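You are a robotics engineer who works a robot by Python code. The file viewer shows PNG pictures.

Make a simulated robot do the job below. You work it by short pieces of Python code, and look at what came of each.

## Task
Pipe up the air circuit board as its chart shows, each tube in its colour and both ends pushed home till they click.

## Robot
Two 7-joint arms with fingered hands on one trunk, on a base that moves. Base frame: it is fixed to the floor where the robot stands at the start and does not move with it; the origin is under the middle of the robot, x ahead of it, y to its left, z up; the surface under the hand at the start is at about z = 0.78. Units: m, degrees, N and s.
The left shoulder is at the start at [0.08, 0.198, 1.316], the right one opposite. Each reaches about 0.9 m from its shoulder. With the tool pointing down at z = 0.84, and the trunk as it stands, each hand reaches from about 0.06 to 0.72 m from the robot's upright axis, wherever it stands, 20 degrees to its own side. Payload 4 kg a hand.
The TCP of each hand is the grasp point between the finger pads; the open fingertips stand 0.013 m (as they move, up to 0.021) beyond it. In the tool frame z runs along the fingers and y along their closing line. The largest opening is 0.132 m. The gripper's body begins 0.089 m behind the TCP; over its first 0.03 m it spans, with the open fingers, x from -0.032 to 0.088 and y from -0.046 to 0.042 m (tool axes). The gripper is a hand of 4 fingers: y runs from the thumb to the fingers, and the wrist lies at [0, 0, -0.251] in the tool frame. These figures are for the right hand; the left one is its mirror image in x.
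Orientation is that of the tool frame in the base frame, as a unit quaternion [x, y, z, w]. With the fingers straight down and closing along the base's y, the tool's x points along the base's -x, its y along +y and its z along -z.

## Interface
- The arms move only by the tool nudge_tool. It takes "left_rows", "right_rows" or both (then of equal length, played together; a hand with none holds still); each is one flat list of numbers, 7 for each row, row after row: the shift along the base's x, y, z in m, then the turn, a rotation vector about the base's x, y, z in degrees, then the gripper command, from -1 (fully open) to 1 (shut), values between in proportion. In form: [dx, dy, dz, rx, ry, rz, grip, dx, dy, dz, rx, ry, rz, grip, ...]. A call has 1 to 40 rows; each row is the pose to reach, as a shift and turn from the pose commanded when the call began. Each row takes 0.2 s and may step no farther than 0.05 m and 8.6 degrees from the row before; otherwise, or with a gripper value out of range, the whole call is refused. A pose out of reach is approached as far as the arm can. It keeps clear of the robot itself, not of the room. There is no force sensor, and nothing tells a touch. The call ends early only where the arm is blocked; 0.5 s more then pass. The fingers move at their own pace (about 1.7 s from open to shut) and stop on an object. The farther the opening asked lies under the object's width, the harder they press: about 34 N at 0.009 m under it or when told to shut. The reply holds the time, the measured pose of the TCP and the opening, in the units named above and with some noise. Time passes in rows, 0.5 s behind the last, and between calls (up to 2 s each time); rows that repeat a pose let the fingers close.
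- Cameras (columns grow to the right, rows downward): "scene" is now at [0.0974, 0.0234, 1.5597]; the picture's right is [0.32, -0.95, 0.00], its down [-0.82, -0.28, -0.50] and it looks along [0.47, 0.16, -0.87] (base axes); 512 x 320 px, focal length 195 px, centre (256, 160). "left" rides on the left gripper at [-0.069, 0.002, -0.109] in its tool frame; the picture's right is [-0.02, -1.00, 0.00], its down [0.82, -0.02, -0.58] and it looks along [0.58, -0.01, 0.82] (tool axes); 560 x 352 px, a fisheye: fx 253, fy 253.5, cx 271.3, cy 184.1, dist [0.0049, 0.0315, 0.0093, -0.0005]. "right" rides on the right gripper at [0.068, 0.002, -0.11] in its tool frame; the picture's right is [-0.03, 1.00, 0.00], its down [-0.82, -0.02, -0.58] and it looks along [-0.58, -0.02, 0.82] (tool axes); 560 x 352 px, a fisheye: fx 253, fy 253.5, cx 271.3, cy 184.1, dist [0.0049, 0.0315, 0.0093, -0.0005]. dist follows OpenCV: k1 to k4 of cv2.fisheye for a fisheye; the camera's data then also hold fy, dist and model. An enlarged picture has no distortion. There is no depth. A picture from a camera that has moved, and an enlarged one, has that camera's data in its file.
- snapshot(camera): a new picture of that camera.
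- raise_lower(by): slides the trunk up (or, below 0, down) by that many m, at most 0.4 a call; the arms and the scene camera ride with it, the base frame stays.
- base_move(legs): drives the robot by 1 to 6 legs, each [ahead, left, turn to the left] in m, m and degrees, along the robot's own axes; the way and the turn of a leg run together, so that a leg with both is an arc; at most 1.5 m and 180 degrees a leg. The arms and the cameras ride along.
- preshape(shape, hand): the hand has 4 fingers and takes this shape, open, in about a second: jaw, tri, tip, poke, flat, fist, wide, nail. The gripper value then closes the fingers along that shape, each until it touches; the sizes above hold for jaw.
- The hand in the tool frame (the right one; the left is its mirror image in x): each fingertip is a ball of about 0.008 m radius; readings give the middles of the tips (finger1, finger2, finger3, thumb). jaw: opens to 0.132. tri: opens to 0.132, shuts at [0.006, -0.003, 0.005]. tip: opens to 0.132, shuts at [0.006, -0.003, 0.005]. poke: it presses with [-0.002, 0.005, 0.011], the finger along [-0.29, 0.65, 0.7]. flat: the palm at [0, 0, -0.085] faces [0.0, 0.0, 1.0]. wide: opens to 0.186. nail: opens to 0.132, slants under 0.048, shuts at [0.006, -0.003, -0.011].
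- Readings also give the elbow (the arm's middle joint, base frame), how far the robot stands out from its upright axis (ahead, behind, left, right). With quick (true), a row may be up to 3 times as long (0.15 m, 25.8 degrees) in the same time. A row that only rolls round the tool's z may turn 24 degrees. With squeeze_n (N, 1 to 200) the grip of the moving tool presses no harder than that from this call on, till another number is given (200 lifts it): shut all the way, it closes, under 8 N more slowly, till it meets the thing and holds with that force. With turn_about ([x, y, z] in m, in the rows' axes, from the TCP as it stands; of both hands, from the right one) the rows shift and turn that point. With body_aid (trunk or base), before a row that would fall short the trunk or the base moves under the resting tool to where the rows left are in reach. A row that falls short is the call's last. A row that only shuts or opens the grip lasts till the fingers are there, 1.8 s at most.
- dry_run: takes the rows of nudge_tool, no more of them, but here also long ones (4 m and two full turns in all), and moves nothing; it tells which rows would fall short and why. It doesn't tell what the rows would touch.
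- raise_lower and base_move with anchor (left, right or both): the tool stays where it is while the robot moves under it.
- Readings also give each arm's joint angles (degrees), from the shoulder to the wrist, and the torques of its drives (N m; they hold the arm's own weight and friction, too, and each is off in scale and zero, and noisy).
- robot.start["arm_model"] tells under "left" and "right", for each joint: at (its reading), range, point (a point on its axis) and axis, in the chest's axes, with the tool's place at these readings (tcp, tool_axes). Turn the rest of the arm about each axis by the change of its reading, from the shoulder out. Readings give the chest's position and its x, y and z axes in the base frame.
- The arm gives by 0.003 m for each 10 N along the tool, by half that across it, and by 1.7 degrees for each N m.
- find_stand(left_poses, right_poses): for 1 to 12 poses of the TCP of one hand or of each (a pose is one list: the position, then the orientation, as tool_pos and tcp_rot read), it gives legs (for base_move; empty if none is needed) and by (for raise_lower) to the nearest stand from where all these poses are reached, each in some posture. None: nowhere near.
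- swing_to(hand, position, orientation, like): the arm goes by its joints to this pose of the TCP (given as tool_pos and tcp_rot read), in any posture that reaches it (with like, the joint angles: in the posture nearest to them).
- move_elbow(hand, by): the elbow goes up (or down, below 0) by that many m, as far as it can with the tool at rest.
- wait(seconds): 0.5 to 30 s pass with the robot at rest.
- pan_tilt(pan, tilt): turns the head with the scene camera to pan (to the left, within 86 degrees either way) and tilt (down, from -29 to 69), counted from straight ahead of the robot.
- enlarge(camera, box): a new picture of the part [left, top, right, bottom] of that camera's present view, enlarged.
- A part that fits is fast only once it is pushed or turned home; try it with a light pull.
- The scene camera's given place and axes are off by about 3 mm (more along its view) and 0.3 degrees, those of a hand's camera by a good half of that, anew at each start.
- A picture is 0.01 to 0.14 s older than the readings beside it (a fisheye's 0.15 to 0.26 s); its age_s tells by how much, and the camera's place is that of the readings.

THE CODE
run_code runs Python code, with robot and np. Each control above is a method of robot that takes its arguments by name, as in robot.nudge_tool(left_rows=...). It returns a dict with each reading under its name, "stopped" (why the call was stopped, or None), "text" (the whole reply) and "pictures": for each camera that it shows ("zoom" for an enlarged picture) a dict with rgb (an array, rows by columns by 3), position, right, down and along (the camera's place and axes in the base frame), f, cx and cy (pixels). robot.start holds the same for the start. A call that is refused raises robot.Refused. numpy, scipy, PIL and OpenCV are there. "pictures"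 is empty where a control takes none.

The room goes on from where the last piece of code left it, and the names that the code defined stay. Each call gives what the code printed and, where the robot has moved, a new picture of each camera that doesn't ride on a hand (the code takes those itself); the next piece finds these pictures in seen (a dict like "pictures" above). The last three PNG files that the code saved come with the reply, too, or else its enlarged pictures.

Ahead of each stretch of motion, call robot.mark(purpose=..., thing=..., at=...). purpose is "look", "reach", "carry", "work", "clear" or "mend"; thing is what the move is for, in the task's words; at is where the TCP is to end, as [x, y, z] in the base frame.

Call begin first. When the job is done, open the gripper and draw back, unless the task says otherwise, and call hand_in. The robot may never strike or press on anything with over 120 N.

Request:
begin()

```text
The code runs in /workdir/runs/start0.
t: 0.0
left_tool_pos: [0.4515, 0.4721, 1.0273]
left_tcp_rot: [0.001, 1.0, -0.001, 0.0]
left_grip_width: 0.132
left_shape: jaw
left_fingertips: [[-0.0185, 0.074, 0.0057], [0.0178, 0.0732, 0.0046], [0.0183, -0.0744, 0.0059], [-0.0182, -0.075, 0.0039]]
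left_joint angles: [36.4, -0.5, 95.7, 17.0, 59.0, -146.6, 112.6]
left_joint torques: [-1.99, 10.49, 12.11, 5.33, 0.04, 0.04, 0.13]
left_elbow: [0.2111, 0.2979, 1.2008]
right_tool_pos: [0.5975, 0.0287, 1.0028]
right_tcp_rot: [0.0, 1.0, 0.0, 0.0]
right_grip_width: 0.132
right_shape: jaw
right_fingertips: [[0.0177, 0.0748, 0.0057], [-0.0176, 0.0744, 0.0043], [-0.0177, -0.0743, 0.0051], [0.0184, -0.0744, 0.0052]]
right_joint angles: [-23.6, 37.7, 30.1, 48.6, 111.5, 157.7, 45.2]
right_joint torques: [0.9, 18.27, 12.59, 6.05, -0.2, -0.1, -0.21]
right_elbow: [0.3299, -0.0871, 1.1511]
trunk travel left (down, up): [-0.725, 0.115]
robot x, y, heading: [-0.0023, 0.0022, 0.1]
stands out: [0.658, 0.275, 0.555, 0.285]
chest position: [0.0034, 0.0014, 1.3149]
chest axes: [[1.0, 0.0, -0.0027], [0.0, 1.0, -0.0014], [0.0027, 0.0014, 1.0]]
head pan, tilt: [18.5, 60.0]
at 0 s; pictures: scene
```

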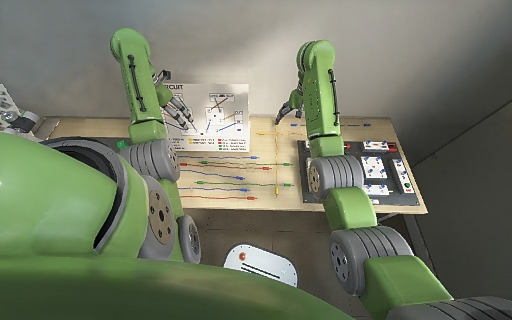

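```python
import numpy as np, cv2
from PIL import Image
print(robot.start.keys())
print(robot.start['arm_model'])
p=robot.start['pictures']['scene']
print({k:v for k,v in p.items() if k!='rgb'})
def save(p,name): Image.fromarray(p['rgb'].astype(np.uint8)).save(name)
r=robot.enlarge(camera='scene',box=[150,70,270,160]); z1=r['pictures']['zoom']; save(z1,'z1.png'); print(z1['rgb'].shape, {k:v for k,v in z1.items() if k!='rgb'})
r=robot.enlarge(camera='scene',box=[165,110,315,215]); z2=r['pictures']['zoom']; save(z2,'z2.png')
r=robot.enlarge(camera='scene',box=[290,115,430,215]); z3=r['pictures']['zoom']; save(z3,'z3.png')
```

```text
dict_keys(['stopped', 'text', 't', 'left_tool_pos', 'left_tcp_rot', 'left_grip_width', 'left_shape', 'left_fingertips', 'left_joint angles', 'left_joint torques', 'left_elbow', 'right_tool_pos', 'right_tcp_rot', 'right_grip_width', 'right_shape', 'right_fingertips', 'right_joint angles', 'right_joint torques', 'right_elbow', 'trunk travel left (down, up)', 'robot x, y, heading', 'stands out', 'chest position', 'chest axes', 'head pan, tilt', 'pictures', 'arm_model'])
{'left': {'at': [36.43, -0.48, 95.71, 16.99, 59.04, -146.61, 112.57], 'range': [[-107.0, 107.0], [-66.0, 124.0], [-26.0, 95.0], [2.0, 147.0], [-164.0, 164.0], [-164.0, 164.0], [-172.0, 172.0]], 'point': [[0.0761, 0.1955, 0.1007], [0.0764, 0.1956, 0.0006], [0.0757, 0.195, -0.1673], [0.2075, 0.2923, -0.1156], [0.2912, 0.3541, -0.1117], [0.4455, 0.468, -0.0326], [0.4458, 0.4683, -0.1026]], 'axis': [[-0.0027, -0.0014, 1.0], [0.5939, -0.8046, 0.0005], [0.5939, -0.8046, 0.0005], [0.5939, -0.8046, 0.0005], [-0.7437, -0.5492, -0.3811], [-0.3354, -0.8009, 0.4961], [-0.0047, -0.0031, 1.0]], 'slides': [False, False, False, False, False, False, False], 'tcp': [0.4467, 0.4688, -0.284], 'tool_axes':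 [[-1.0, 0.0008, -0.0047], [0.0008, 1.0, 0.0031], [0.0047, 0.0031, -1.0]]}, 'right': {'at': [-23.65, 37.73, 30.09, 48.65, 111.5, 157.71, 45.16], 'range': [[-107.0, 107.0], [-66.0, 124.0], [-26.0, 95.0], [2.0, 147.0], [-164.0, 164.0], [-164.0, 164.0], [-172.0, 172.0]], 'point': [[0.0761, -0.1996, 0.1001], [0.0764, -0.1994, 0.0001], [0.1709, -0.158, -0.1324], [0.3259, -0.0901, -0.162], [0.4206, -0.0487, -0.1504], [0.5905, 0.0257, -0.0573], [0.5909, 0.0259, -0.1273]], 'axis': [[0.0027, 0.0014, -1.0], [0.4011, -0.916, -0.0002], [0.4011, -0.916, -0.0002], [0.4011, -0.916, -0.0002], [0.8188, 0.3584, 0.4485], [0.6132, 0.615, -0.4957], [0.0049, 0.0024, -1.0]], 'slides': [False, False, False, False, False, False, False], 'tcp': [0.5918, 0.0263, -0.3087], 'tool_axes': [[-1.0, 0.0002, -0.0049], [0.0002, 1.0, 0.0024], [0.0049, 0.0024, -1.0]]}}
{'position': array([0.0974, 0.0234, 1.5597]), 'right': array([ 3.179e-01, -9.481e-01,  5.000e-04]), 'down': array([-0.8229, -0.2762, -0.4966]), 'along': array([ 0.471 ,  0.1575, -0.868 ]), 'f': 195.0, 'cx': 256.0, 'cy': 160.0, 'age_s': 0.091}
(320, 512, 3) {'position': array([0.0974, 0.0234, 1.5597]), 'right': array([ 3.179e-01, -9.481e-01,  5.000e-04]), 'down': array([-0.8229, -0.2762, -0.4966]), 'along': array([ 0.471 ,  0.1575, -0.868 ]), 'f': 693.2, 'cx': 419.6, 'cy': 320.0, 'age_s': 0.091}
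at 0 s; pictures: z1.png, z2.png, z3.png
```

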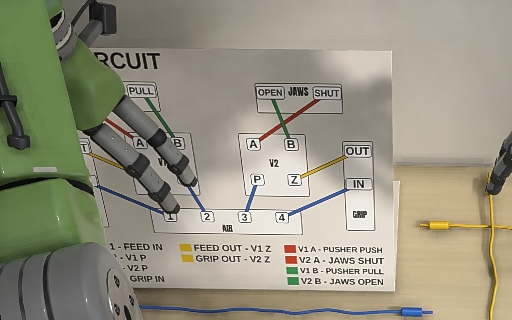

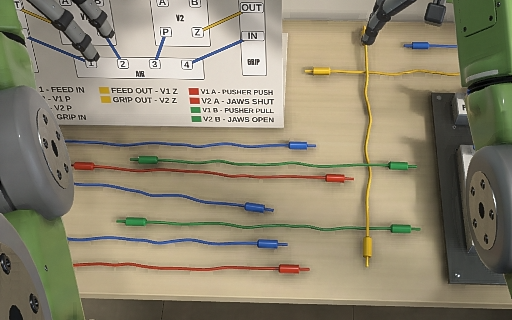

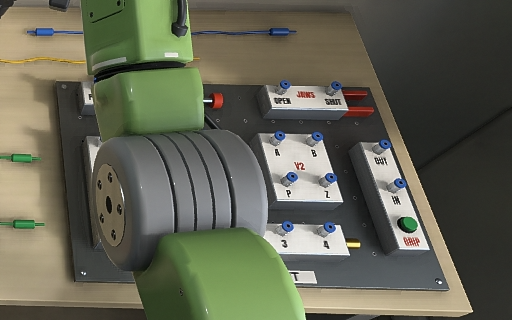

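```python
r=robot.snapshot(camera='left'); pl=r['pictures']['left']; save(pl,'l.png'); print({k:v for k,v in pl.items() if k!='rgb'})
r=robot.snapshot(camera='right'); pr=r['pictures']['right']; save(pr,'r.png'); print({k:v for k,v in pr.items() if k!='rgb'})
r=robot.enlarge(camera='scene',box=[0,80,200,205]); z=r['pictures']['zoom']; save(z,'z1.png')
```

```text
{'position': array([0.5206, 0.4738, 1.1366]), 'right': array([ 0.0234, -0.9997, -0.0014]), 'down': array([-0.817 , -0.0199,  0.5762]), 'along': array([-0.5761, -0.0123, -0.8173]), 'f': 253.0, 'cx': 271.3, 'cy': 184.1, 'fy': 253.5, 'dist': array([ 0.0049,  0.0315,  0.0093, -0.0005]), 'model': 'fisheye', 'age_s': 0.26}
{'position': array([0.528 , 0.0311, 1.1117]), 'right': array([ 0.0244,  0.9997, -0.0012]), 'down': array([ 0.8169, -0.0192,  0.5764]), 'along': array([ 0.5762, -0.0151, -0.8172]), 'f': 253.0, 'cx': 271.3, 'cy': 184.1, 'fy': 253.5, 'dist': array([ 0.0049,  0.0315,  0.0093, -0.0005]), 'model': 'fisheye', 'age_s': 0.197}
at 0 s; pictures: l.png, r.png, z1.png
```

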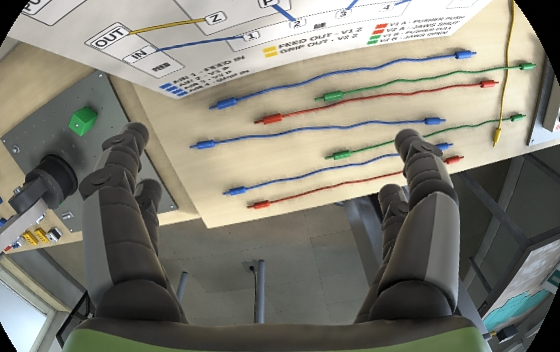

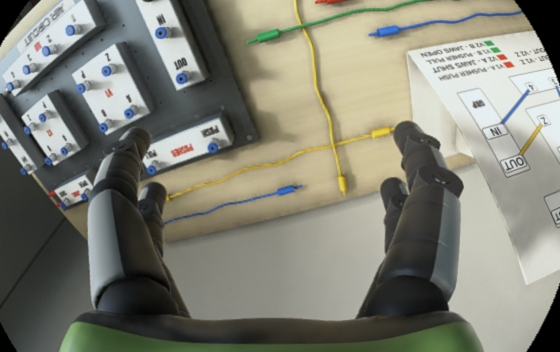

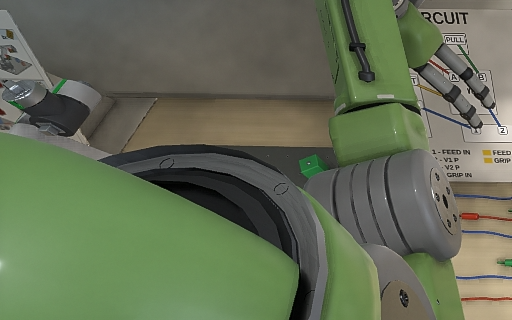

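```python
r=robot.enlarge(camera='left',box=[130,0,330,125]); z=r['pictures']['zoom']; save(z,'z1.png'); print(z['rgb'].shape,{k:v for k,v in z.items() if k!='rgb'})
r=robot.enlarge(camera='right',box=[0,0,280,200]); z=r['pictures']['zoom']; save(z,'z2.png');print({k:v for k,v in z.items() if k!='rgb'})
r=robot.enlarge(camera='left',box=[170,20,560,240]); z=r['pictures']['zoom']; save(z,'z3.png');print({k:v for k,v in z.items() if k!='rgb'})
```

```text
(560, 560, 3) {'position': array([0.5206, 0.4738, 1.1366]), 'right': array([ 0.0234, -0.9997, -0.0014]), 'down': array([-0.817 , -0.0199,  0.5762]), 'along': array([-0.5761, -0.0123, -0.8173]), 'f': 538.9, 'cx': 406.4, 'cy': 608.6, 'age_s': 0.26}
{'position': array([0.528 , 0.0311, 1.1117]), 'right': array([ 0.0244,  0.9997, -0.0012]), 'down': array([ 0.8169, -0.0192,  0.5764]), 'along': array([ 0.5762, -0.0151, -0.8172]), 'f': 250.0, 'cx': 535.8, 'cy': 535.8, 'age_s': 0.197}
{'position': array([0.5206, 0.4738, 1.1366]), 'right': array([ 0.0234, -0.9997, -0.0014]), 'down': array([-0.817 , -0.0199,  0.5762]), 'along': array([-0.5761, -0.0123, -0.8173]), 'f': 212.5, 'cx': 104.1, 'cy': 455.6, 'age_s': 0.26}
at 0 s; pictures: z1.png, z2.png, z3.png
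```

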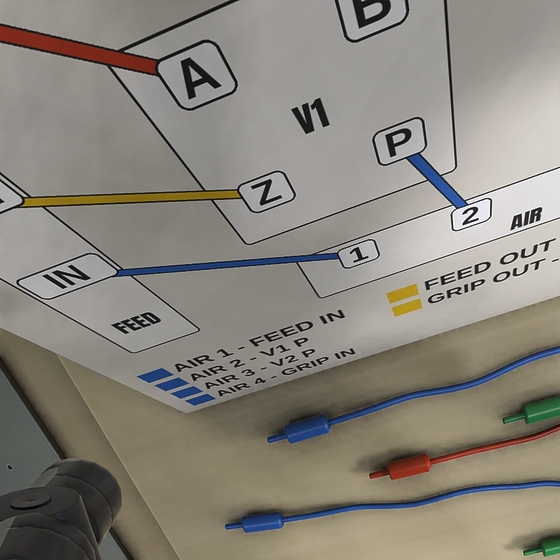

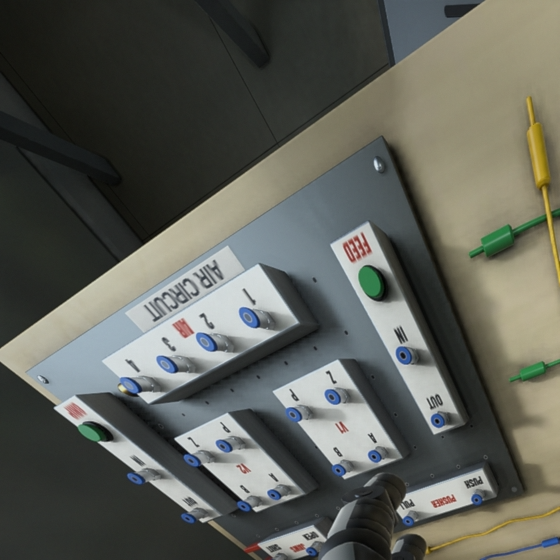

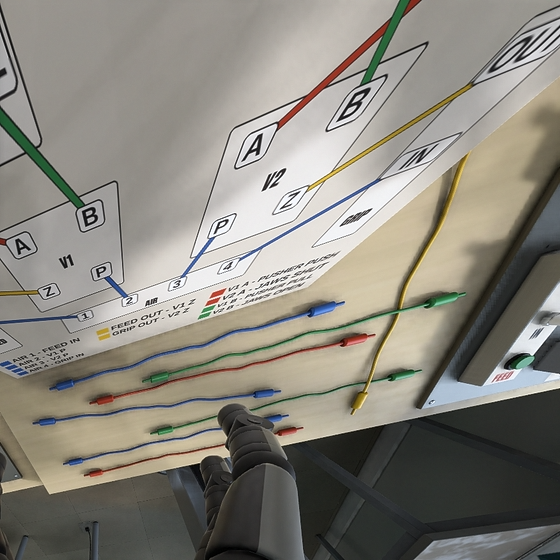

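```python
from scipy.spatial.transform import Rotation as Rot
def proj(p,X):
    X=np.asarray(X,float); d=X-p['position']
    x=d@p['right']; y=d@p['down']; z=d@p['along']
    if p.get('model')=='fisheye':
        r=np.hypot(x,y); th=np.arctan2(r,z); k=p['dist']
        td=th*(1+k[0]*th**2+k[1]*th**4+k[2]*th**6+k[3]*th**8)
        s=td/np.maximum(r,1e-9)
        return np.stack([p['cx']+p['f']*x*s,p['cy']+p['fy']*y*s],-1)
    z=np.where(z>1e-6,z,1e-6)
    return np.stack([p['cx']+p['f']*x/z,p['cy']+p.get('fy',p['f'])*y/z],-1)
def ray(p,uv):
    u,v=uv
    x=(u-p['cx'])/p['f']; y=(v-p['cy'])/p.get('fy',p['f'])
    if p.get('model')=='fisheye':
        td=np.hypot(x,y); th=td; k=p['dist']
        for _ in range(20):
            th-= (th*(1+k[0]*th**2+k[1]*th**4+k[2]*th**6+k[3]*th**8)-td)/(1+3*k[0]*th**2+5*k[1]*th**4+7*k[2]*th**6+9*k[3]*th**8)
        s=np.sin(th)/max(td,1e-9); d=x*s*p['right']+y*s*p['down']+np.cos(th)*p['along']
    else: d=x*p['right']+y*p['down']+p['along']
    return d/np.linalg.norm(d)
def onz(p,uv,z):
    d=ray(p,uv); return p['position']+d*(z-p['position'][2])/d[2]
def tri(obs):
    A=np.zeros((3,3)); b=np.zeros(3)
    for p,uv in obs:
        d=ray(p,uv); M=np.eye(3)-np.outer(d,d); A+=M; b+=M@p['position']
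    X=np.linalg.solve(A,b)
    res=[np.linalg.norm(np.cross(X-p['position'],ray(p,uv))) for p,uv in obs]
    return X,np.array(res)
TH=np.radians(18.5)
eU=np.array([np.sin(TH),-np.cos(TH),0]); eV=np.array([np.cos(TH),np.sin(TH),0])  # u right, v away
def ortho(p,z,u0,u1,v0,v1,res=0.001,grid=0.05):
    us=np.arange(u0,u1,res); vs=np.arange(v1,v0,-res)
    U,V=np.meshgrid(us,vs); X=U[...,None]*eU+V[...,None]*eV+np.array([0,0,z])
    uv=proj(p,X).astype(np.float32)
    im=cv2.remap(p['rgb'].astype(np.uint8),uv[...,0]-0.5*PIXOFF,uv[...,1]-0.5*PIXOFF,cv2.INTER_CUBIC)
    im=np.ascontiguousarray(im)
    if grid:
        for g in np.arange(np.ceil(u0/grid)*grid,u1,grid):
            x=int(round((g-u0)/res)); cv2.line(im,(x,0),(x,8),(255,0,255),1); cv2.putText(im,'%.2f'%g,(x-14,20),0,0.35,(255,0,255),1)
        for g in np.arange(np.ceil(v0/grid)*grid,v1,grid):
            y=int(round((v1-g)/res)); cv2.line(im,(0,y),(8,y),(255,0,255),1); cv2.putText(im,'%.2f'%g,(10,y+4),0,0.35,(255,0,255),1)
    return im
PIXOFF=0
S0=robot.snapshot(camera='scene')['pictures']['scene']
Image.fromarray(ortho(S0,0.785,-0.7,0.8,0.2,0.95,0.00125)).save('o1.png')
Image.fromarray(ortho(pl,0.785,-0.7,0.8,0.2,0.95,0.00125)).save('o2.png')
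Image.fromarray(ortho(pr,0.785,-0.7,0.8,0.2,0.95,0.00125)).save('o3.png')
```

```text
at 0 s; pictures: o1.png, o2.png, o3.png
```

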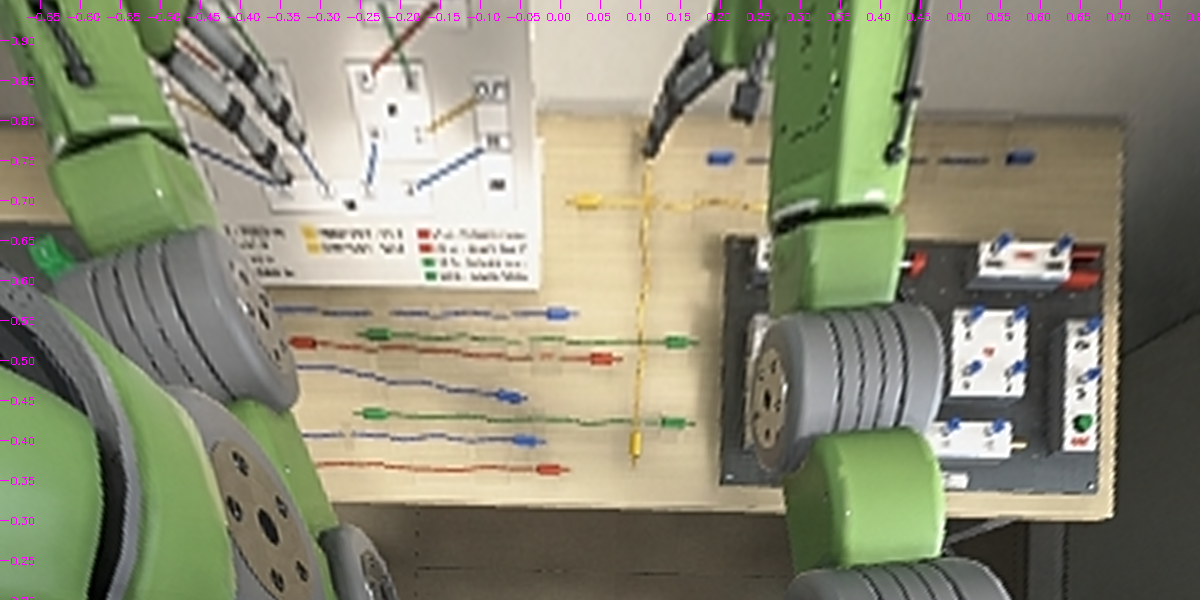

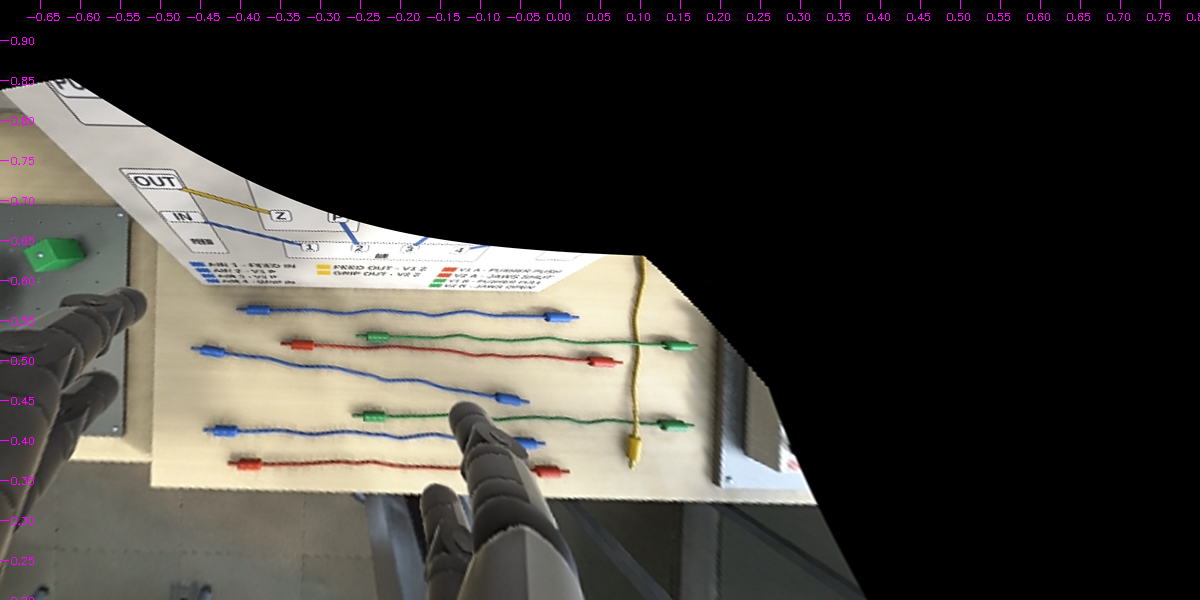

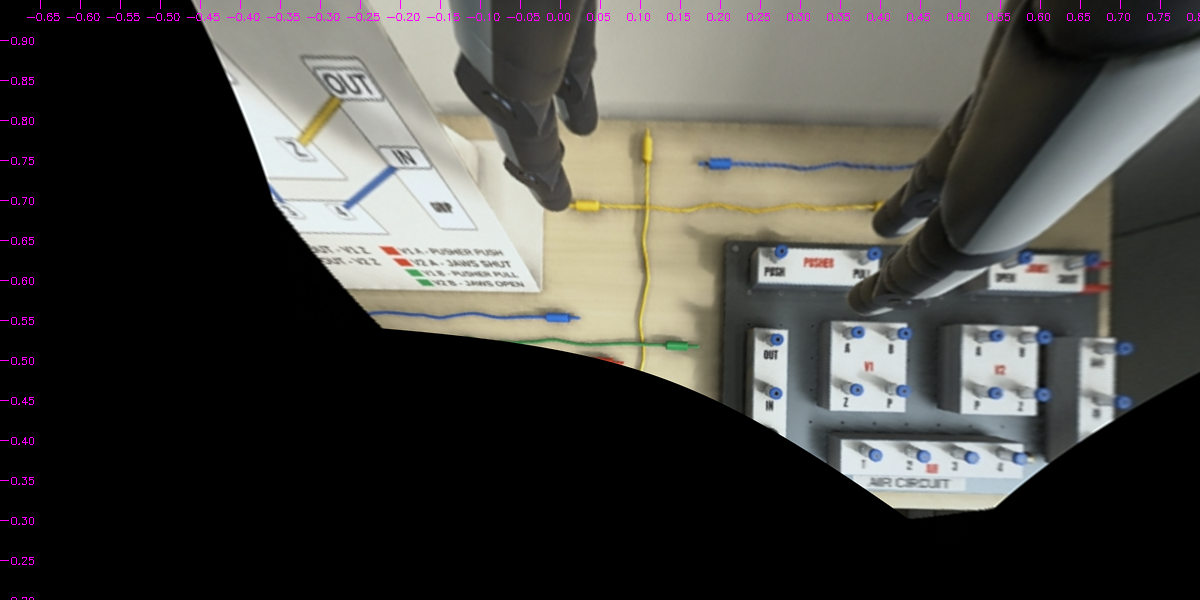

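```python
r=robot.enlarge(camera='left',box=[205,75,295,135]); zA=r['pictures']['zoom']; save(zA,'z1.png'); print(zA['rgb'].shape,{k:v for k,v in zA.items() if k!='rgb'})
r=robot.enlarge(camera='right',box=[145,15,215,95]); zB=r['pictures']['zoom']; save(zB,'z2.png');print({k:v for k,v in zB.items() if k!='rgb'})
r=robot.enlarge(camera='right',box=[320,110,410,200]); zC=r['pictures']['zoom']; save(zC,'z3.png');print({k:v for k,v in zC.items() if k!='rgb'})
```

```text
(560, 560, 3) {'position': array([0.5206, 0.4738, 1.1366]), 'right': array([ 0.0234, -0.9997, -0.0014]), 'down': array([-0.817 , -0.0199,  0.5762]), 'along': array([-0.5761, -0.0123, -0.8173]), 'f': 1452.6, 'cx': 414.7, 'cy': 763.0, 'age_s': 0.26}
{'position': array([0.528 , 0.0311, 1.1117]), 'right': array([ 0.0244,  0.9997, -0.0012]), 'down': array([ 0.8169, -0.0192,  0.5764]), 'along': array([ 0.5762, -0.0151, -0.8172]), 'f': 1165.3, 'cx': 789.0, 'cy': 993.8, 'age_s': 0.197}
{'position': array([0.528 , 0.0311, 1.1117]), 'right': array([ 0.0244,  0.9997, -0.0012]), 'down': array([ 0.8169, -0.0192,  0.5764]), 'along': array([ 0.5762, -0.0151, -0.8172]), 'f': 1299.8, 'cx': -253.6, 'cy': 451.5, 'age_s': 0.197}
at 0 s; pictures: z1.png, z2.png, z3.png
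```

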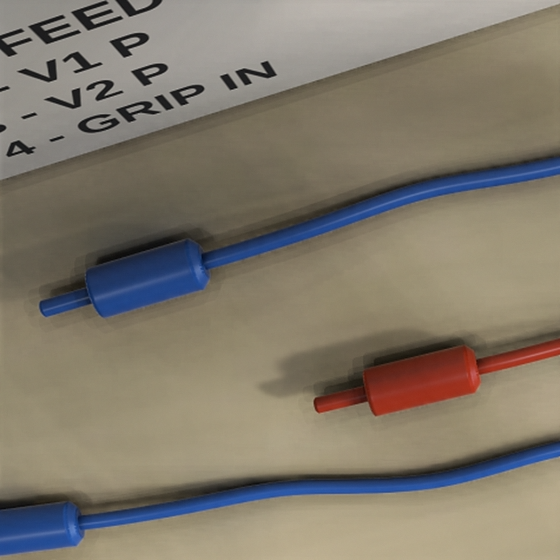

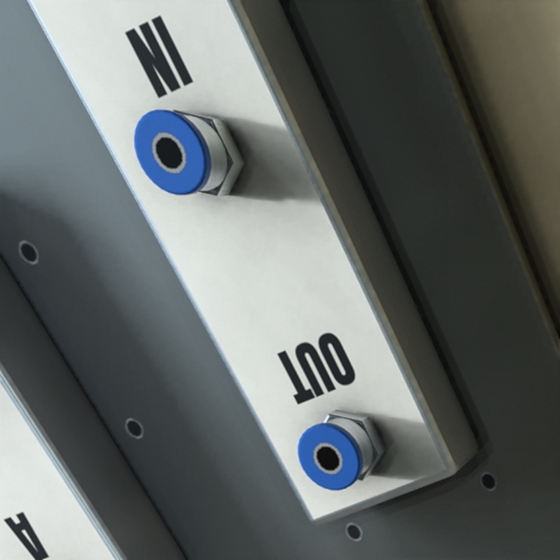

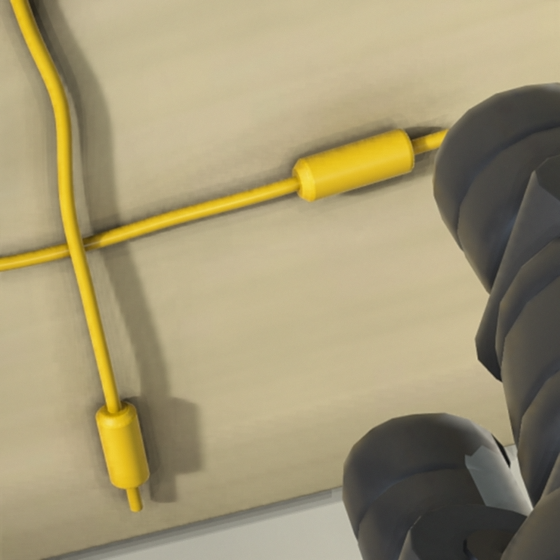

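```python
for i in range(4):
    r=robot.snapshot(camera='right'); p=r['pictures']['right']; print(p['position'],p['along'],r.keys() if i==0 else '')
print(r['text'])
r=robot.enlarge(camera='scene',box=[245,150,305,200]); z=r['pictures']['zoom']; save(z,'z1.png')
r=robot.enlarge(camera='scene',box=[255,75,345,140]); z=r['pictures']['zoom']; save(z,'z2.png')
r=robot.enlarge(camera='scene',box=[130,60,220,145]); z=r['pictures']['zoom']; save(z,'z3.png')
```

```text
[0.528  0.0311 1.1117] [ 0.5762 -0.0151 -0.8172] dict_keys(['stopped', 'text', 'taken', 'pictures'])
[0.528  0.0311 1.1117] [ 0.5762 -0.0151 -0.8172] 
[0.528  0.0311 1.1117] [ 0.5762 -0.0151 -0.8172] 
[0.528  0.0311 1.1117] [ 0.5762 -0.0151 -0.8172] 
taken
at 0 s; pictures: z1.png, z2.png, z3.png
```

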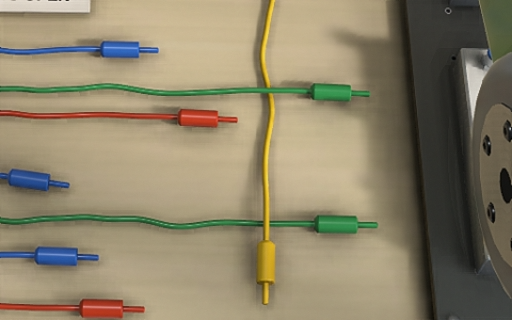

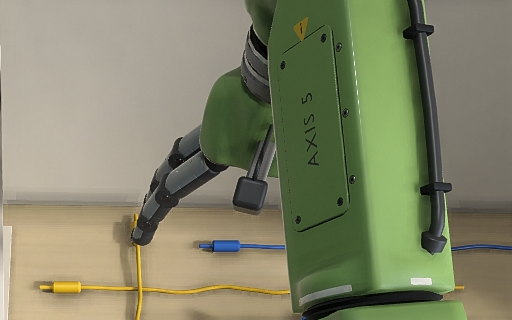

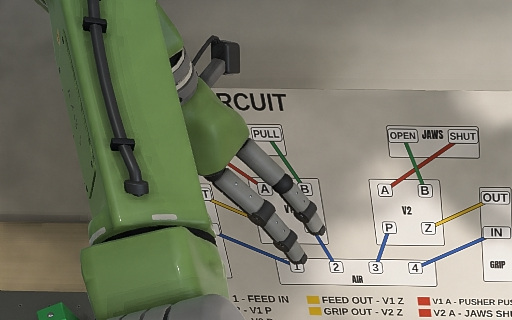

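```python
def zoom_at(cam,base,X,half,show=None):
    uv=proj(base,X); W,H=(512,320) if cam=='scene' else (560,352)
    hx=half; hy=half*(320/512 if cam=='scene' else 1)
    b=[max(0,uv[0]-hx),max(0,uv[1]-hy),min(W,uv[0]+hx),min(H,uv[1]+hy)]
    z=robot.enlarge(camera=cam,box=[int(round(x)) for x in b])['pictures']['zoom']
    if show: save(z,show)
    return z
def UV(u,v,z): return u*eU+v*eV+np.array([0,0,z])
def toUV(X): X=np.asarray(X); return np.array([X@eU,X@eV,X[2]])
def holes(p,minA=30):
    im=p['rgb'].astype(np.float32); R,G,B=im[...,0],im[...,1],im[...,2]
    m=((B-R>45)&(B-G>25)).astype(np.uint8)
    cs,h=cv2.findContours(m,cv2.RETR_CCOMP,cv2.CHAIN_APPROX_NONE); out=[]
    if h is None: return out
    for i,c in enumerate(cs):
        if h[0][i][3]>=0 and len(c)>=8 and cv2.contourArea(c)>minA:
            e=cv2.fitEllipse(c); eo=cv2.fitEllipse(cs[h[0][i][3]]); out.append((np.array(e[0]),e[1],np.array(eo[0]),eo[1]))
    return out
guess={'V2A':(0.505,0.535),'V2B':(0.555,0.535),'V2P':(0.50,0.47),'V2Z':(0.55,0.47),'GOUT':(0.635,0.525),'GIN':(0.635,0.465),'AIR4':(0.53,0.40),'AIR3':(0.47,0.40),'OPEN':(0.53,0.62),'SHUT':(0.60,0.62)}
zs=zoom_at('scene',S0,UV(0.56,0.56,0.83),42,'z1.png'); hs=holes(zs,10)
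for h in hs: print(h[0].round(1),np.round(h[1],1),toUV(onz(zs,h[0],0.83)).round(4))
zr=zoom_at('right',pr,UV(0.54,0.50,0.83),50,'z2.png'); hr=holes(zr,10)
for h in hr: print('r',h[0].round(1),np.round(h[1],1),toUV(onz(zr,h[0],0.83)).round(4))
```

```text
[402.1 283.9] [ 7.2 10.6] [0.6305 0.4601 0.83  ]
[271.3 273.1] [7.5 9.7] [0.5429 0.4684 0.83  ]
[198.2 271.5] [ 7.3 10. ] [0.4926 0.4696 0.83  ]
[373.5 210.5] [7.  9.9] [0.6322 0.5185 0.83  ]
[245.6 195.7] [6.9 9.7] [0.5446 0.5307 0.83  ]
[175.  194.1] [7.3 9.8] [0.4942 0.532  0.83  ]
[281.6  99.5] [6.8 9.7] [0.5983 0.6152 0.83  ]
[184.9  97.4] [6.7 8.8] [0.5257 0.617  0.83  ]
r [435.  504.7] [ 7.5 14.9] [0.5947 0.6113 0.83  ]
r [534.6 473.5] [ 7.7 14.3] [0.5225 0.6133 0.83  ]
r [209.7 385.5] [ 7.8 17.9] [0.6285 0.5152 0.83  ]
r [357.1 353.6] [ 8.7 17.9] [0.5417 0.5274 0.83  ]
r [435.5 323.7] [ 9.6 17.5] [0.4915 0.5287 0.83  ]
r [ 69.7 280.5] [ 8.8 21.4] [0.6273 0.4569 0.83  ]
r [218.7 232.4] [10.1 22.1] [0.5402 0.4651 0.83  ]
r [302.  194.7] [11.  21.7] [0.4901 0.4663 0.83  ]
r [487.2 111.1] [13.  22.6] [0.3897 0.4688 0.83  ]
r [54.3 33.3] [11.1 28.2] [0.5166 0.3952 0.83  ]
at 0 s; pictures: z1.png, z2.png
```

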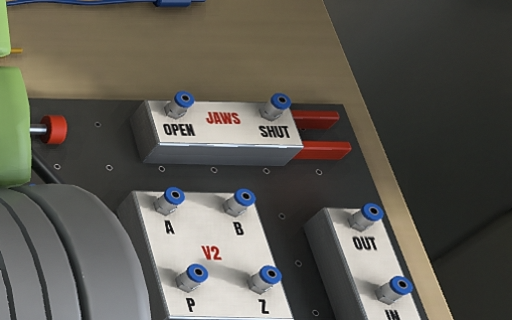

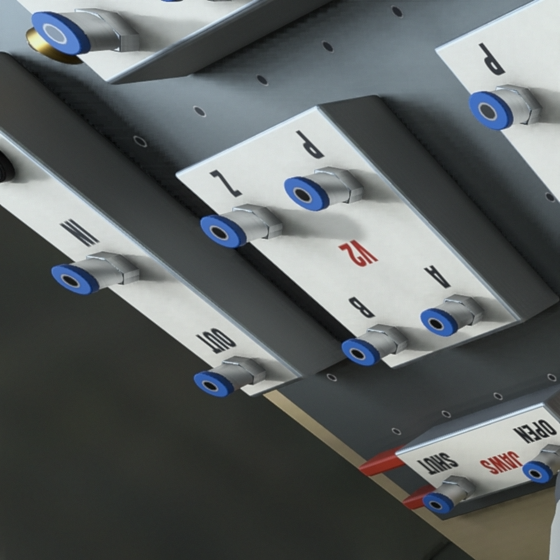

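```python
pairs=[(0,5),(1,6),(2,7),(3,2),(4,3),(5,4),(6,0),(7,1)]
for a,b in pairs:
    X,res=tri([(zs,hs[a][0]),(zr,hr[b][0])]); print(toUV(X).round(4),res.round(4))
z=zoom_at('right',pr,UV(0.41,0.40,0.83),45,'z1.png'); zr2=z
for h in holes(z,10): print('r',h[0].round(1),np.round(h[1],1),np.round(h[3],1),toUV(onz(z,h[0],0.83)).round(4))
z=zoom_at('right',pr,UV(0.33,0.54,0.83),60,'z2.png'); zr3=z
for h in holes(z,10): print('r',h[0].round(1),np.round(h[1],1),np.round(h[3],1),toUV(onz(z,h[0],0.83)).round(4))
z=zoom_at('scene',S0,UV(0.52,0.41,0.83),42,'z3.png'); zs2=z
for h in holes(z,10): print('s',h[0].round(1),np.round(h[1],1),toUV(onz(z,h[0],0.83)).round(4))
```

```text
[0.6276 0.4579 0.8314] [0.0017 0.0017]
[0.54   0.4661 0.8318] [0.0016 0.0016]
[0.4896 0.4672 0.8321] [0.0015 0.0015]
[0.6297 0.5163 0.8309] [0.0017 0.0017]
[0.5421 0.5284 0.8313] [0.0016 0.0016]
[0.4916 0.5295 0.8317] [0.0016 0.0016]
[0.5964 0.6128 0.8305] [0.0018 0.0018]
[0.5238 0.6145 0.8307] [0.0017 0.0017]
r [381.6 541.1] [ 6.5 10.3] [14.9 23.2] [0.3897 0.4686 0.83  ]
r [432.5 518.3] [ 6.8 11.1] [15.3 23.1] [0.3395 0.4699 0.83  ]
r [167.4 502.7] [ 5.1 13.3] [13.4 30.9] [0.5167 0.395  0.83  ]
r [214.9 475.6] [ 5.7 12.6] [14.9 31.1] [0.4645 0.3963 0.83  ]
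r [525.6 463.7] [ 8.6 12.2] [17.8 24.7] [0.2518 0.4659 0.83  ]
r [266.6 446.2] [ 6.7 13.7] [16.3 31.6] [0.4122 0.3976 0.83  ]
r [322.9 414. ] [ 7.3 14.5] [17.7 32.4] [0.3599 0.3988 0.83  ]
r [399.6 507.9] [11.2 15.8] [26.5 34.5] [0.358  0.6174 0.83  ]
r [188. 353.] [12.9 20.6] [30.6 44.3] [0.3911 0.5312 0.83  ]
r [296.6 311.5] [14.2 20.3] [32.1 43.8] [0.3409 0.5324 0.83  ]
r [488.6 202.9] [17.2 22. ] [37.3 45.8] [0.2532 0.5246 0.83  ]
r [ 49.6 183.7] [14.5 26. ] [35.3 56. ] [0.3897 0.4688 0.83  ]
r [168. 130.] [16.  26.3] [37. 56.] [0.3394 0.47   0.83  ]
s [257.2 177.3] [ 7.5 11.3] [0.5189 0.3984 0.83  ]
s [176.9 175.3] [ 8.2 10.7] [0.4664 0.3997 0.83  ]
s [391.3  93. ] [ 7.1 10.7] [0.6305 0.4602 0.83  ]
s [259.4  82.3] [ 7.2 10.1] [0.543  0.4683 0.83  ]
s [185.6  80.8] [ 7.4 10.1] [0.4926 0.4694 0.83  ]
s [362.5  19. ] [ 6.9 10. ] [0.6323 0.5185 0.83  ]
s [233.4   4.1] [7.3 9.8] [0.5446 0.5307 0.83  ]
at 0 s; pictures: z1.png, z2.png, z3.png
```

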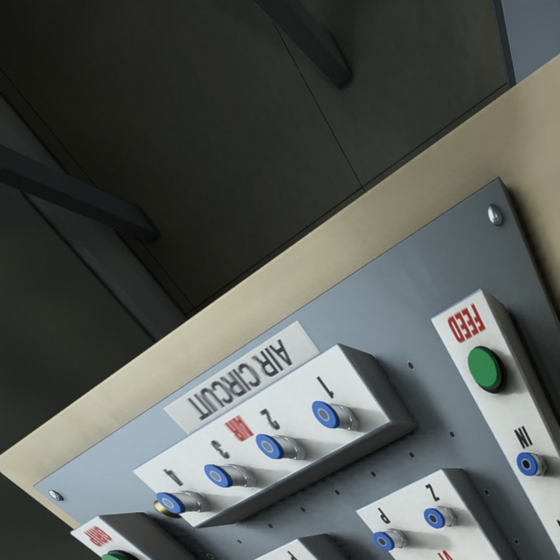

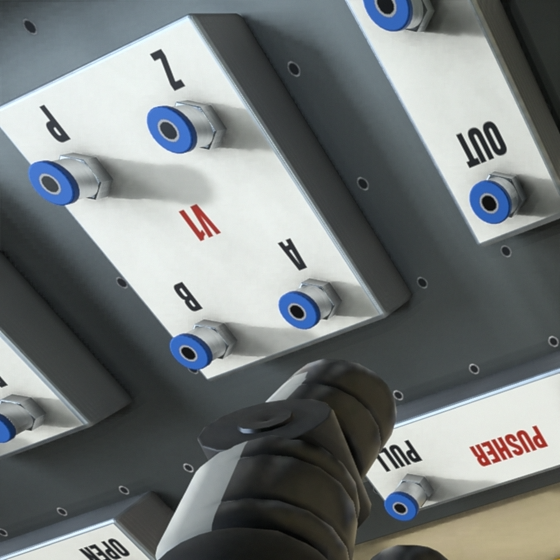

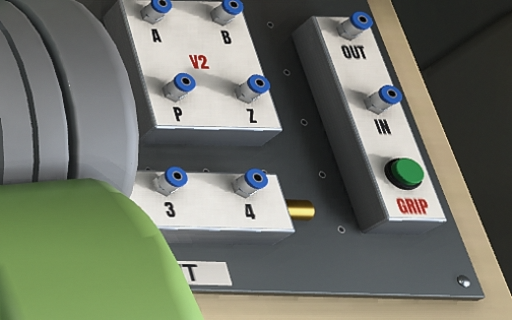

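```python
robot.mark(purpose='reach',thing='green tube',at=list(UV(0.147,0.52,0.79).round(3)))
r=robot.preshape(shape='tip',hand='right'); print(r['text'])
p=robot.snapshot(camera='right')['pictures']['right']; save(p,'r.png')
```

```text
t: 0.9
left_tool_pos: [0.4512, 0.4717, 1.0272]
left_tcp_rot: [0.001, 1.0, -0.001, -0.001]
left_grip_width: 0.132
left_shape: jaw
left_fingertips: [[-0.0185, 0.074, 0.0057], [0.0178, 0.0732, 0.0046], [0.0183, -0.0744, 0.0059], [-0.0182, -0.075, 0.0039]]
left_joint angles: [36.4, -0.5, 95.8, 16.9, 59.1, -146.7, 112.6]
left_joint torques: [-2.03, 10.54, 12.2, 5.39, 0.04, 0.02, 0.14]
left_elbow: [0.2111, 0.2979, 1.2008]
right_tool_pos: [0.5974, 0.0284, 1.0028]
right_tcp_rot: [0.0, 1.0, -0.001, 0.0]
right_grip_width: 0.132
right_shape: tip
right_fingertips: [[0.0177, 0.0748, 0.0057], [-0.0176, 0.0744, 0.0043], [-0.0177, -0.0743, 0.0051], [0.0184, -0.0744, 0.0052]]
right_joint angles: [-23.6, 37.7, 30.2, 48.5, 111.4, 157.8, 45.1]
right_joint torques: [0.31, 18.51, 12.58, 6.38, -0.06, -0.12, -0.16]
right_elbow: [0.3316, -0.0874, 1.153]
trunk travel left (down, up): [-0.725, 0.115]
robot x, y, heading: [-0.0023, 0.0022, 0.1]
stands out: [0.658, 0.275, 0.555, 0.285]
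chest position: [0.0034, 0.0014, 1.3149]
chest axes: [[1.0, 0.0, -0.0027], [0.0, 1.0, -0.0015], [0.0027, 0.0015, 1.0]]
head pan, tilt: [18.5, 60.0]
at 1 s; pictures: scene, r.png
```

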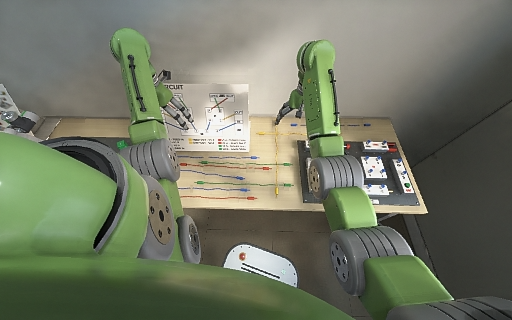

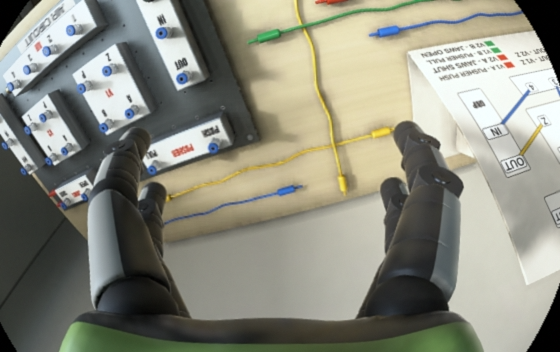

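```python
AM=robot.start['arm_model']
def fk_chest(side,q,allp=False):
    m=AM[side]; R=np.eye(3); t=np.zeros(3); pts=[]; axs=[]
    for i in range(7):
        p=np.array(m['point'][i]); a=np.array(m['axis'][i]); a=a/np.linalg.norm(a)
        pw=R@p+t; aw=R@a; pts.append(pw); axs.append(aw)
        Ri=Rot.from_rotvec(aw*np.radians(q[i]-m['at'][i])).as_matrix()
        R=Ri@R; t=Ri@(t-pw)+pw
    T=R@np.array(m['tcp'])+t; Rt=R@np.array(m['tool_axes']).T
    return (T,Rt,np.array(pts),np.array(axs)) if allp else (T,Rt)
last=r
def chest(r): return np.array(r['chest position']),np.array(r['chest axes']).T
cp,cR=chest(last)
for s in ('left','right'):
    T,Rt=fk_chest(s,last[s+'_joint angles']); print(cp+cR@T,last[s+'_tool_pos'],Rot.from_matrix(cR@Rt).as_quat().round(4))
    print(np.round(np.linalg.norm(np.diff(np.array(AM[s]['point']),axis=0),axis=1),3))
# tube ends: zooms
ends0={'B1L':(-0.38,0.563),'B1R':(-0.002,0.555),'G1L':(-0.23,0.53),'G1R':(0.147,0.52),'R1L':(-0.325,0.52),'R1R':(0.052,0.498),'B2L':(-0.437,0.512),'B2R':(-0.065,0.452),'G2L':(-0.235,0.43),'G2R':(0.143,0.42),'B3L':(-0.42,0.412),'B3R':(-0.042,0.398),'R2L':(-0.39,0.37),'R2R':(-0.015,0.362),'Y1N':(0.092,0.39),'Y1F':(0.108,0.765),'Y2L':(0.033,0.693),'Y2R':(0.41,0.69),'B4L':(0.198,0.746),'B4R':(0.575,0.75)}
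ims=[]
for cam,base in (('scene',S0),('left',pl),('right',pr)):
    z=zoom_at(cam,base,UV(0.147,0.52,0.787),42 if cam=='scene' else 25)
    ims.append(ortho(z,0.787,0.11,0.19,0.49,0.55,0.0002,0.01))
Image.fromarray(np.hstack(ims)).save('z1.png')
```

```text
[0.44916005 0.469409   1.02908767] [0.4512, 0.4717, 1.0272] [1.e-03 1.e+00 6.e-04 5.e-04]
[0.1   0.168 0.172 0.104 0.207 0.07 ]
[0.59428756 0.02658566 1.004391  ] [0.5974, 0.0284, 1.0028] [ 8.e-04  1.e+00 -0.e+00  4.e-04]
[0.1   0.168 0.172 0.104 0.208 0.07 ]
at 1 s; pictures: z1.png
```

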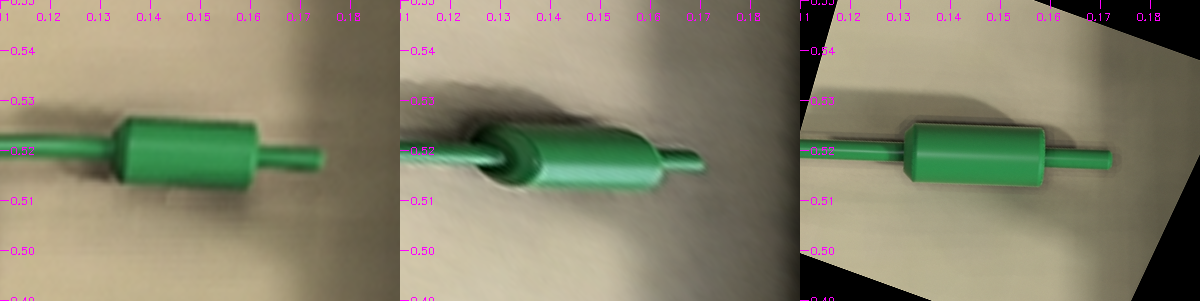

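```python
from scipy.spatial.transform import Slerp
from scipy.ndimage import gaussian_filter1d
Z=np.array([0,0,1.0])
GR={'left':-1.0,'right':-1.0}
def gw(w): return float(np.clip(1-2*w/0.132,-1,1))
def cur(s): return np.array(last[s+'_tool_pos']),Rot.from_quat(last[s+'_tcp_rot'])
def dense(wps,N=400,blend=0.06,step=0.04,ang=7.0):
    # wps: [(pos,Rot,grip)] incl. start; returns dense samples and length in rows
    L=[0]
    for a,b in zip(wps[:-1],wps[1:]):
        L.append(L[-1]+max(np.linalg.norm(b[0]-a[0])/step,np.degrees((b[1]*a[1].inv()).magnitude())/ang,1e-3))
    L=np.array(L); s=np.linspace(0,L[-1],N)
    P=np.stack([np.interp(s,L,[w[0][k] for w in wps]) for k in range(3)],1)
    Q=Slerp(L,Rot.from_quat([w[1].as_quat() for w in wps]))(s).as_quat()
    for i in range(1,N):
        if Q[i]@Q[i-1]<0: Q[i]=-Q[i]
    G=np.interp(s,L,[w[2] for w in wps])
    if len(wps)>2 and blend>0:
        sg=min(N*blend,0.6*N/L[-1]); pad=min(N-1,int(4*sg)+1)
        def sm(A):
            B=np.vstack([2*A[0]-A[pad:0:-1],A,2*A[-1]-A[-2:-pad-2:-1]]); return gaussian_filter1d(B,sg,axis=0)[pad:-pad]
        P=sm(P); Q=sm(Q); Q/=np.linalg.norm(Q,axis=1)[:,None]
    return P,Q,G,L[-1]
def ease(n):
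    t=np.arange(1,n+1)/n
    if n<4: return t
    v=np.minimum(1,np.minimum((np.arange(n)+0.8)/2.2,(n-np.arange(n)-0.3)/2.5)); c=np.cumsum(v); return c/c[-1]
def mkrows(plans,nmin=1,step=0.04,ang=7.0,start=None):
    D={}
    for s,w in plans.items():
        p0,R0=cur(s) if start is None else start[s]
        D[s]=dense([(p0,R0,GR[s])]+list(w),step=step,ang=ang)+(p0,R0)
    Lm=max(d[3] for d in D.values()); n=max(nmin,int(np.ceil(Lm+(1.6 if Lm>2.5 else 0))))
    t=ease(n); out={}; traj={}
    for s,(P,Q,G,L,p0,R0) in D.items():
        x=t*(len(P)-1); ii=np.arange(len(P))
        Pp=np.stack([np.interp(x,ii,P[:,k]) for k in range(3)],1); Qq=Rot.from_quat(np.stack([np.interp(x,ii,Q[:,k]) for k in range(4)],1)); g=np.interp(x,ii,G)
        rows=np.hstack([Pp-p0,np.degrees((Qq*R0.inv()).as_rotvec()),g[:,None]])
        out[s+'_rows']=[round(float(v),5) for v in rows.ravel()]; traj[s]=(Pp,Qq)
    return out,traj
def show(r,sides=('left','right')):
    print('t',r['t'],'stopped',r['stopped'],'base',r['robot x, y, heading'],'chest z',r['chest position'][2])
    for s in sides: print(' ',s,'uv',toUV(r[s+'_tool_pos']).round(4),'w',r[s+'_grip_width'],'q',r[s+'_joint angles'])
    extra=[l for l in r['text'].split('\n') if not any(l.startswith(k+':') for k in r.keys())]
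    if extra: print(' ',extra)
def go(plans,nmin=1,step=0.04,ang=7.0,quiet=False,**kw):
    global last
    rows,traj=mkrows(plans,nmin,step,ang)
    r=robot.nudge_tool(**rows,**kw); last=r
    for s in plans: GR[s]=plans[s][-1][2]
    if not quiet: show(r,list(plans))
    return r
p0,R0=cur('right')
r=go({'right':[(UV(0.12,0.54,0.95),R0,gw(0.035))]},nmin=7)
print(r['right_fingertips'], r['pictures'].keys())
p=robot.snapshot(camera='right')['pictures']['right']; save(p,'r.png')
```

```text
t 3.5 stopped None base [-0.0023, 0.0022, 0.1] chest z 1.3179
  right uv [0.1201 0.5397 0.9518] w 0.0329 q [-28.5, 27.9, 28.9, 57.9, 115.6, 153.0, 54.1]
[[0.0182, 0.0239, 0.0047], [-0.0172, 0.0234, 0.0053], [-0.0181, -0.024, 0.0053], [0.018, -0.0253, 0.0053]] dict_keys([])
at 4 s; pictures: scene, r.png
```

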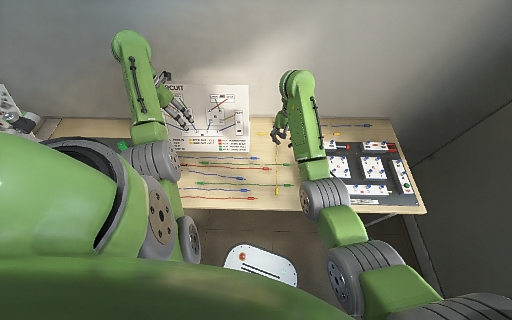

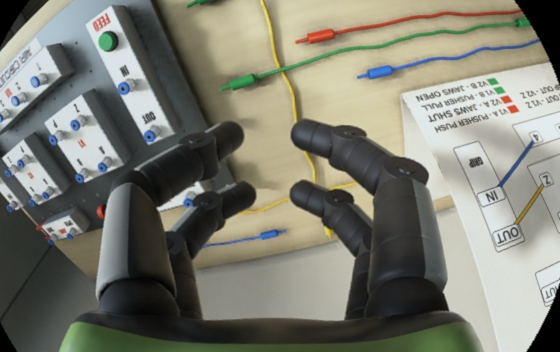

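```python
pr2=p; S1=robot.snapshot(camera='scene')['pictures']['scene']
def plane_img(p,O,ex,ey,x0,x1,y0,y1,res,grid=0.01):
    xs=np.arange(x0,x1,res); ys=np.arange(y1,y0,-res); U,V=np.meshgrid(xs,ys)
    X=O+U[...,None]*ex+V[...,None]*ey; uv=proj(p,X).astype(np.float32)
    im=np.ascontiguousarray(cv2.remap(p['rgb'].astype(np.uint8),uv[...,0],uv[...,1],cv2.INTER_CUBIC))
    if grid:
        for g in np.arange(np.ceil(x0/grid),np.floor(x1/grid)+1)*grid:
            x=int(round((g-x0)/res)); cv2.line(im,(x,0),(x,8),(255,0,255),1); cv2.putText(im,'%d'%round(g*1000),(x-10,20),0,0.35,(255,0,255),1)
        for g in np.arange(np.ceil(y0/grid),np.floor(y1/grid)+1)*grid:
            y=int(round((y1-g)/res)); cv2.line(im,(0,y),(8,y),(255,0,255),1); cv2.putText(im,'%d'%round(g*1000),(10,y+4),0,0.35,(255,0,255),1)
    return im
T,R=cur('right'); M=R.as_matrix()
print('cam in tool',M.T@(pr2['position']-T),M.T@pr2['right'],M.T@pr2['down'],M.T@pr2['along'])
a=plane_img(pr2,T+0.018*M[:,0],M[:,1],M[:,2],-0.08,0.08,-0.10,0.03,0.00027)
b=plane_img(pr2,T-0.018*M[:,0],M[:,1],M[:,2],-0.08,0.08,-0.10,0.03,0.00027)
Image.fromarray(np.hstack([a,b])).save('z1.png')
z=zoom_at('scene',S1,UV(0.44,0.50,0.82),80,'z2.png'); zs3=z
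for h in holes(z,4): print('s',toUV(onz(z,h[0],0.831)).round(4))
z=zoom_at('right',pr2,UV(0.252,0.49,0.825),40,'z3.png'); zr4=z
for h in holes(z,10): print('r',toUV(onz(z,h[0],0.831)).round(4))
```

```text
cam in tool [ 0.0699      0.0008822  -0.10890198] [-2.63000000e-02  9.99701601e-01 -1.99401601e-04] [-0.8164     -0.02155416 -0.57705805] [-0.5769     -0.01496677  0.81663157]
s [0.518  0.3978 0.831 ]
s [0.4656 0.3993 0.831 ]
s [0.413  0.4004 0.831 ]
s [0.6295 0.4601 0.831 ]
s [0.5419 0.4681 0.831 ]
s [0.4918 0.4693 0.831 ]
s [0.3915 0.472  0.831 ]
s [0.3406 0.4732 0.831 ]
s [0.6311 0.5186 0.831 ]
s [0.544  0.5305 0.831 ]
s [0.4932 0.5315 0.831 ]
s [0.3926 0.5343 0.831 ]
s [0.3424 0.5355 0.831 ]
s [0.5251 0.6168 0.831 ]
s [0.3597 0.6206 0.831 ]
r [0.2546 0.5241 0.831 ]
r [0.253  0.4657 0.831 ]
at 4 s; pictures: z1.png, z2.png, z3.png
```

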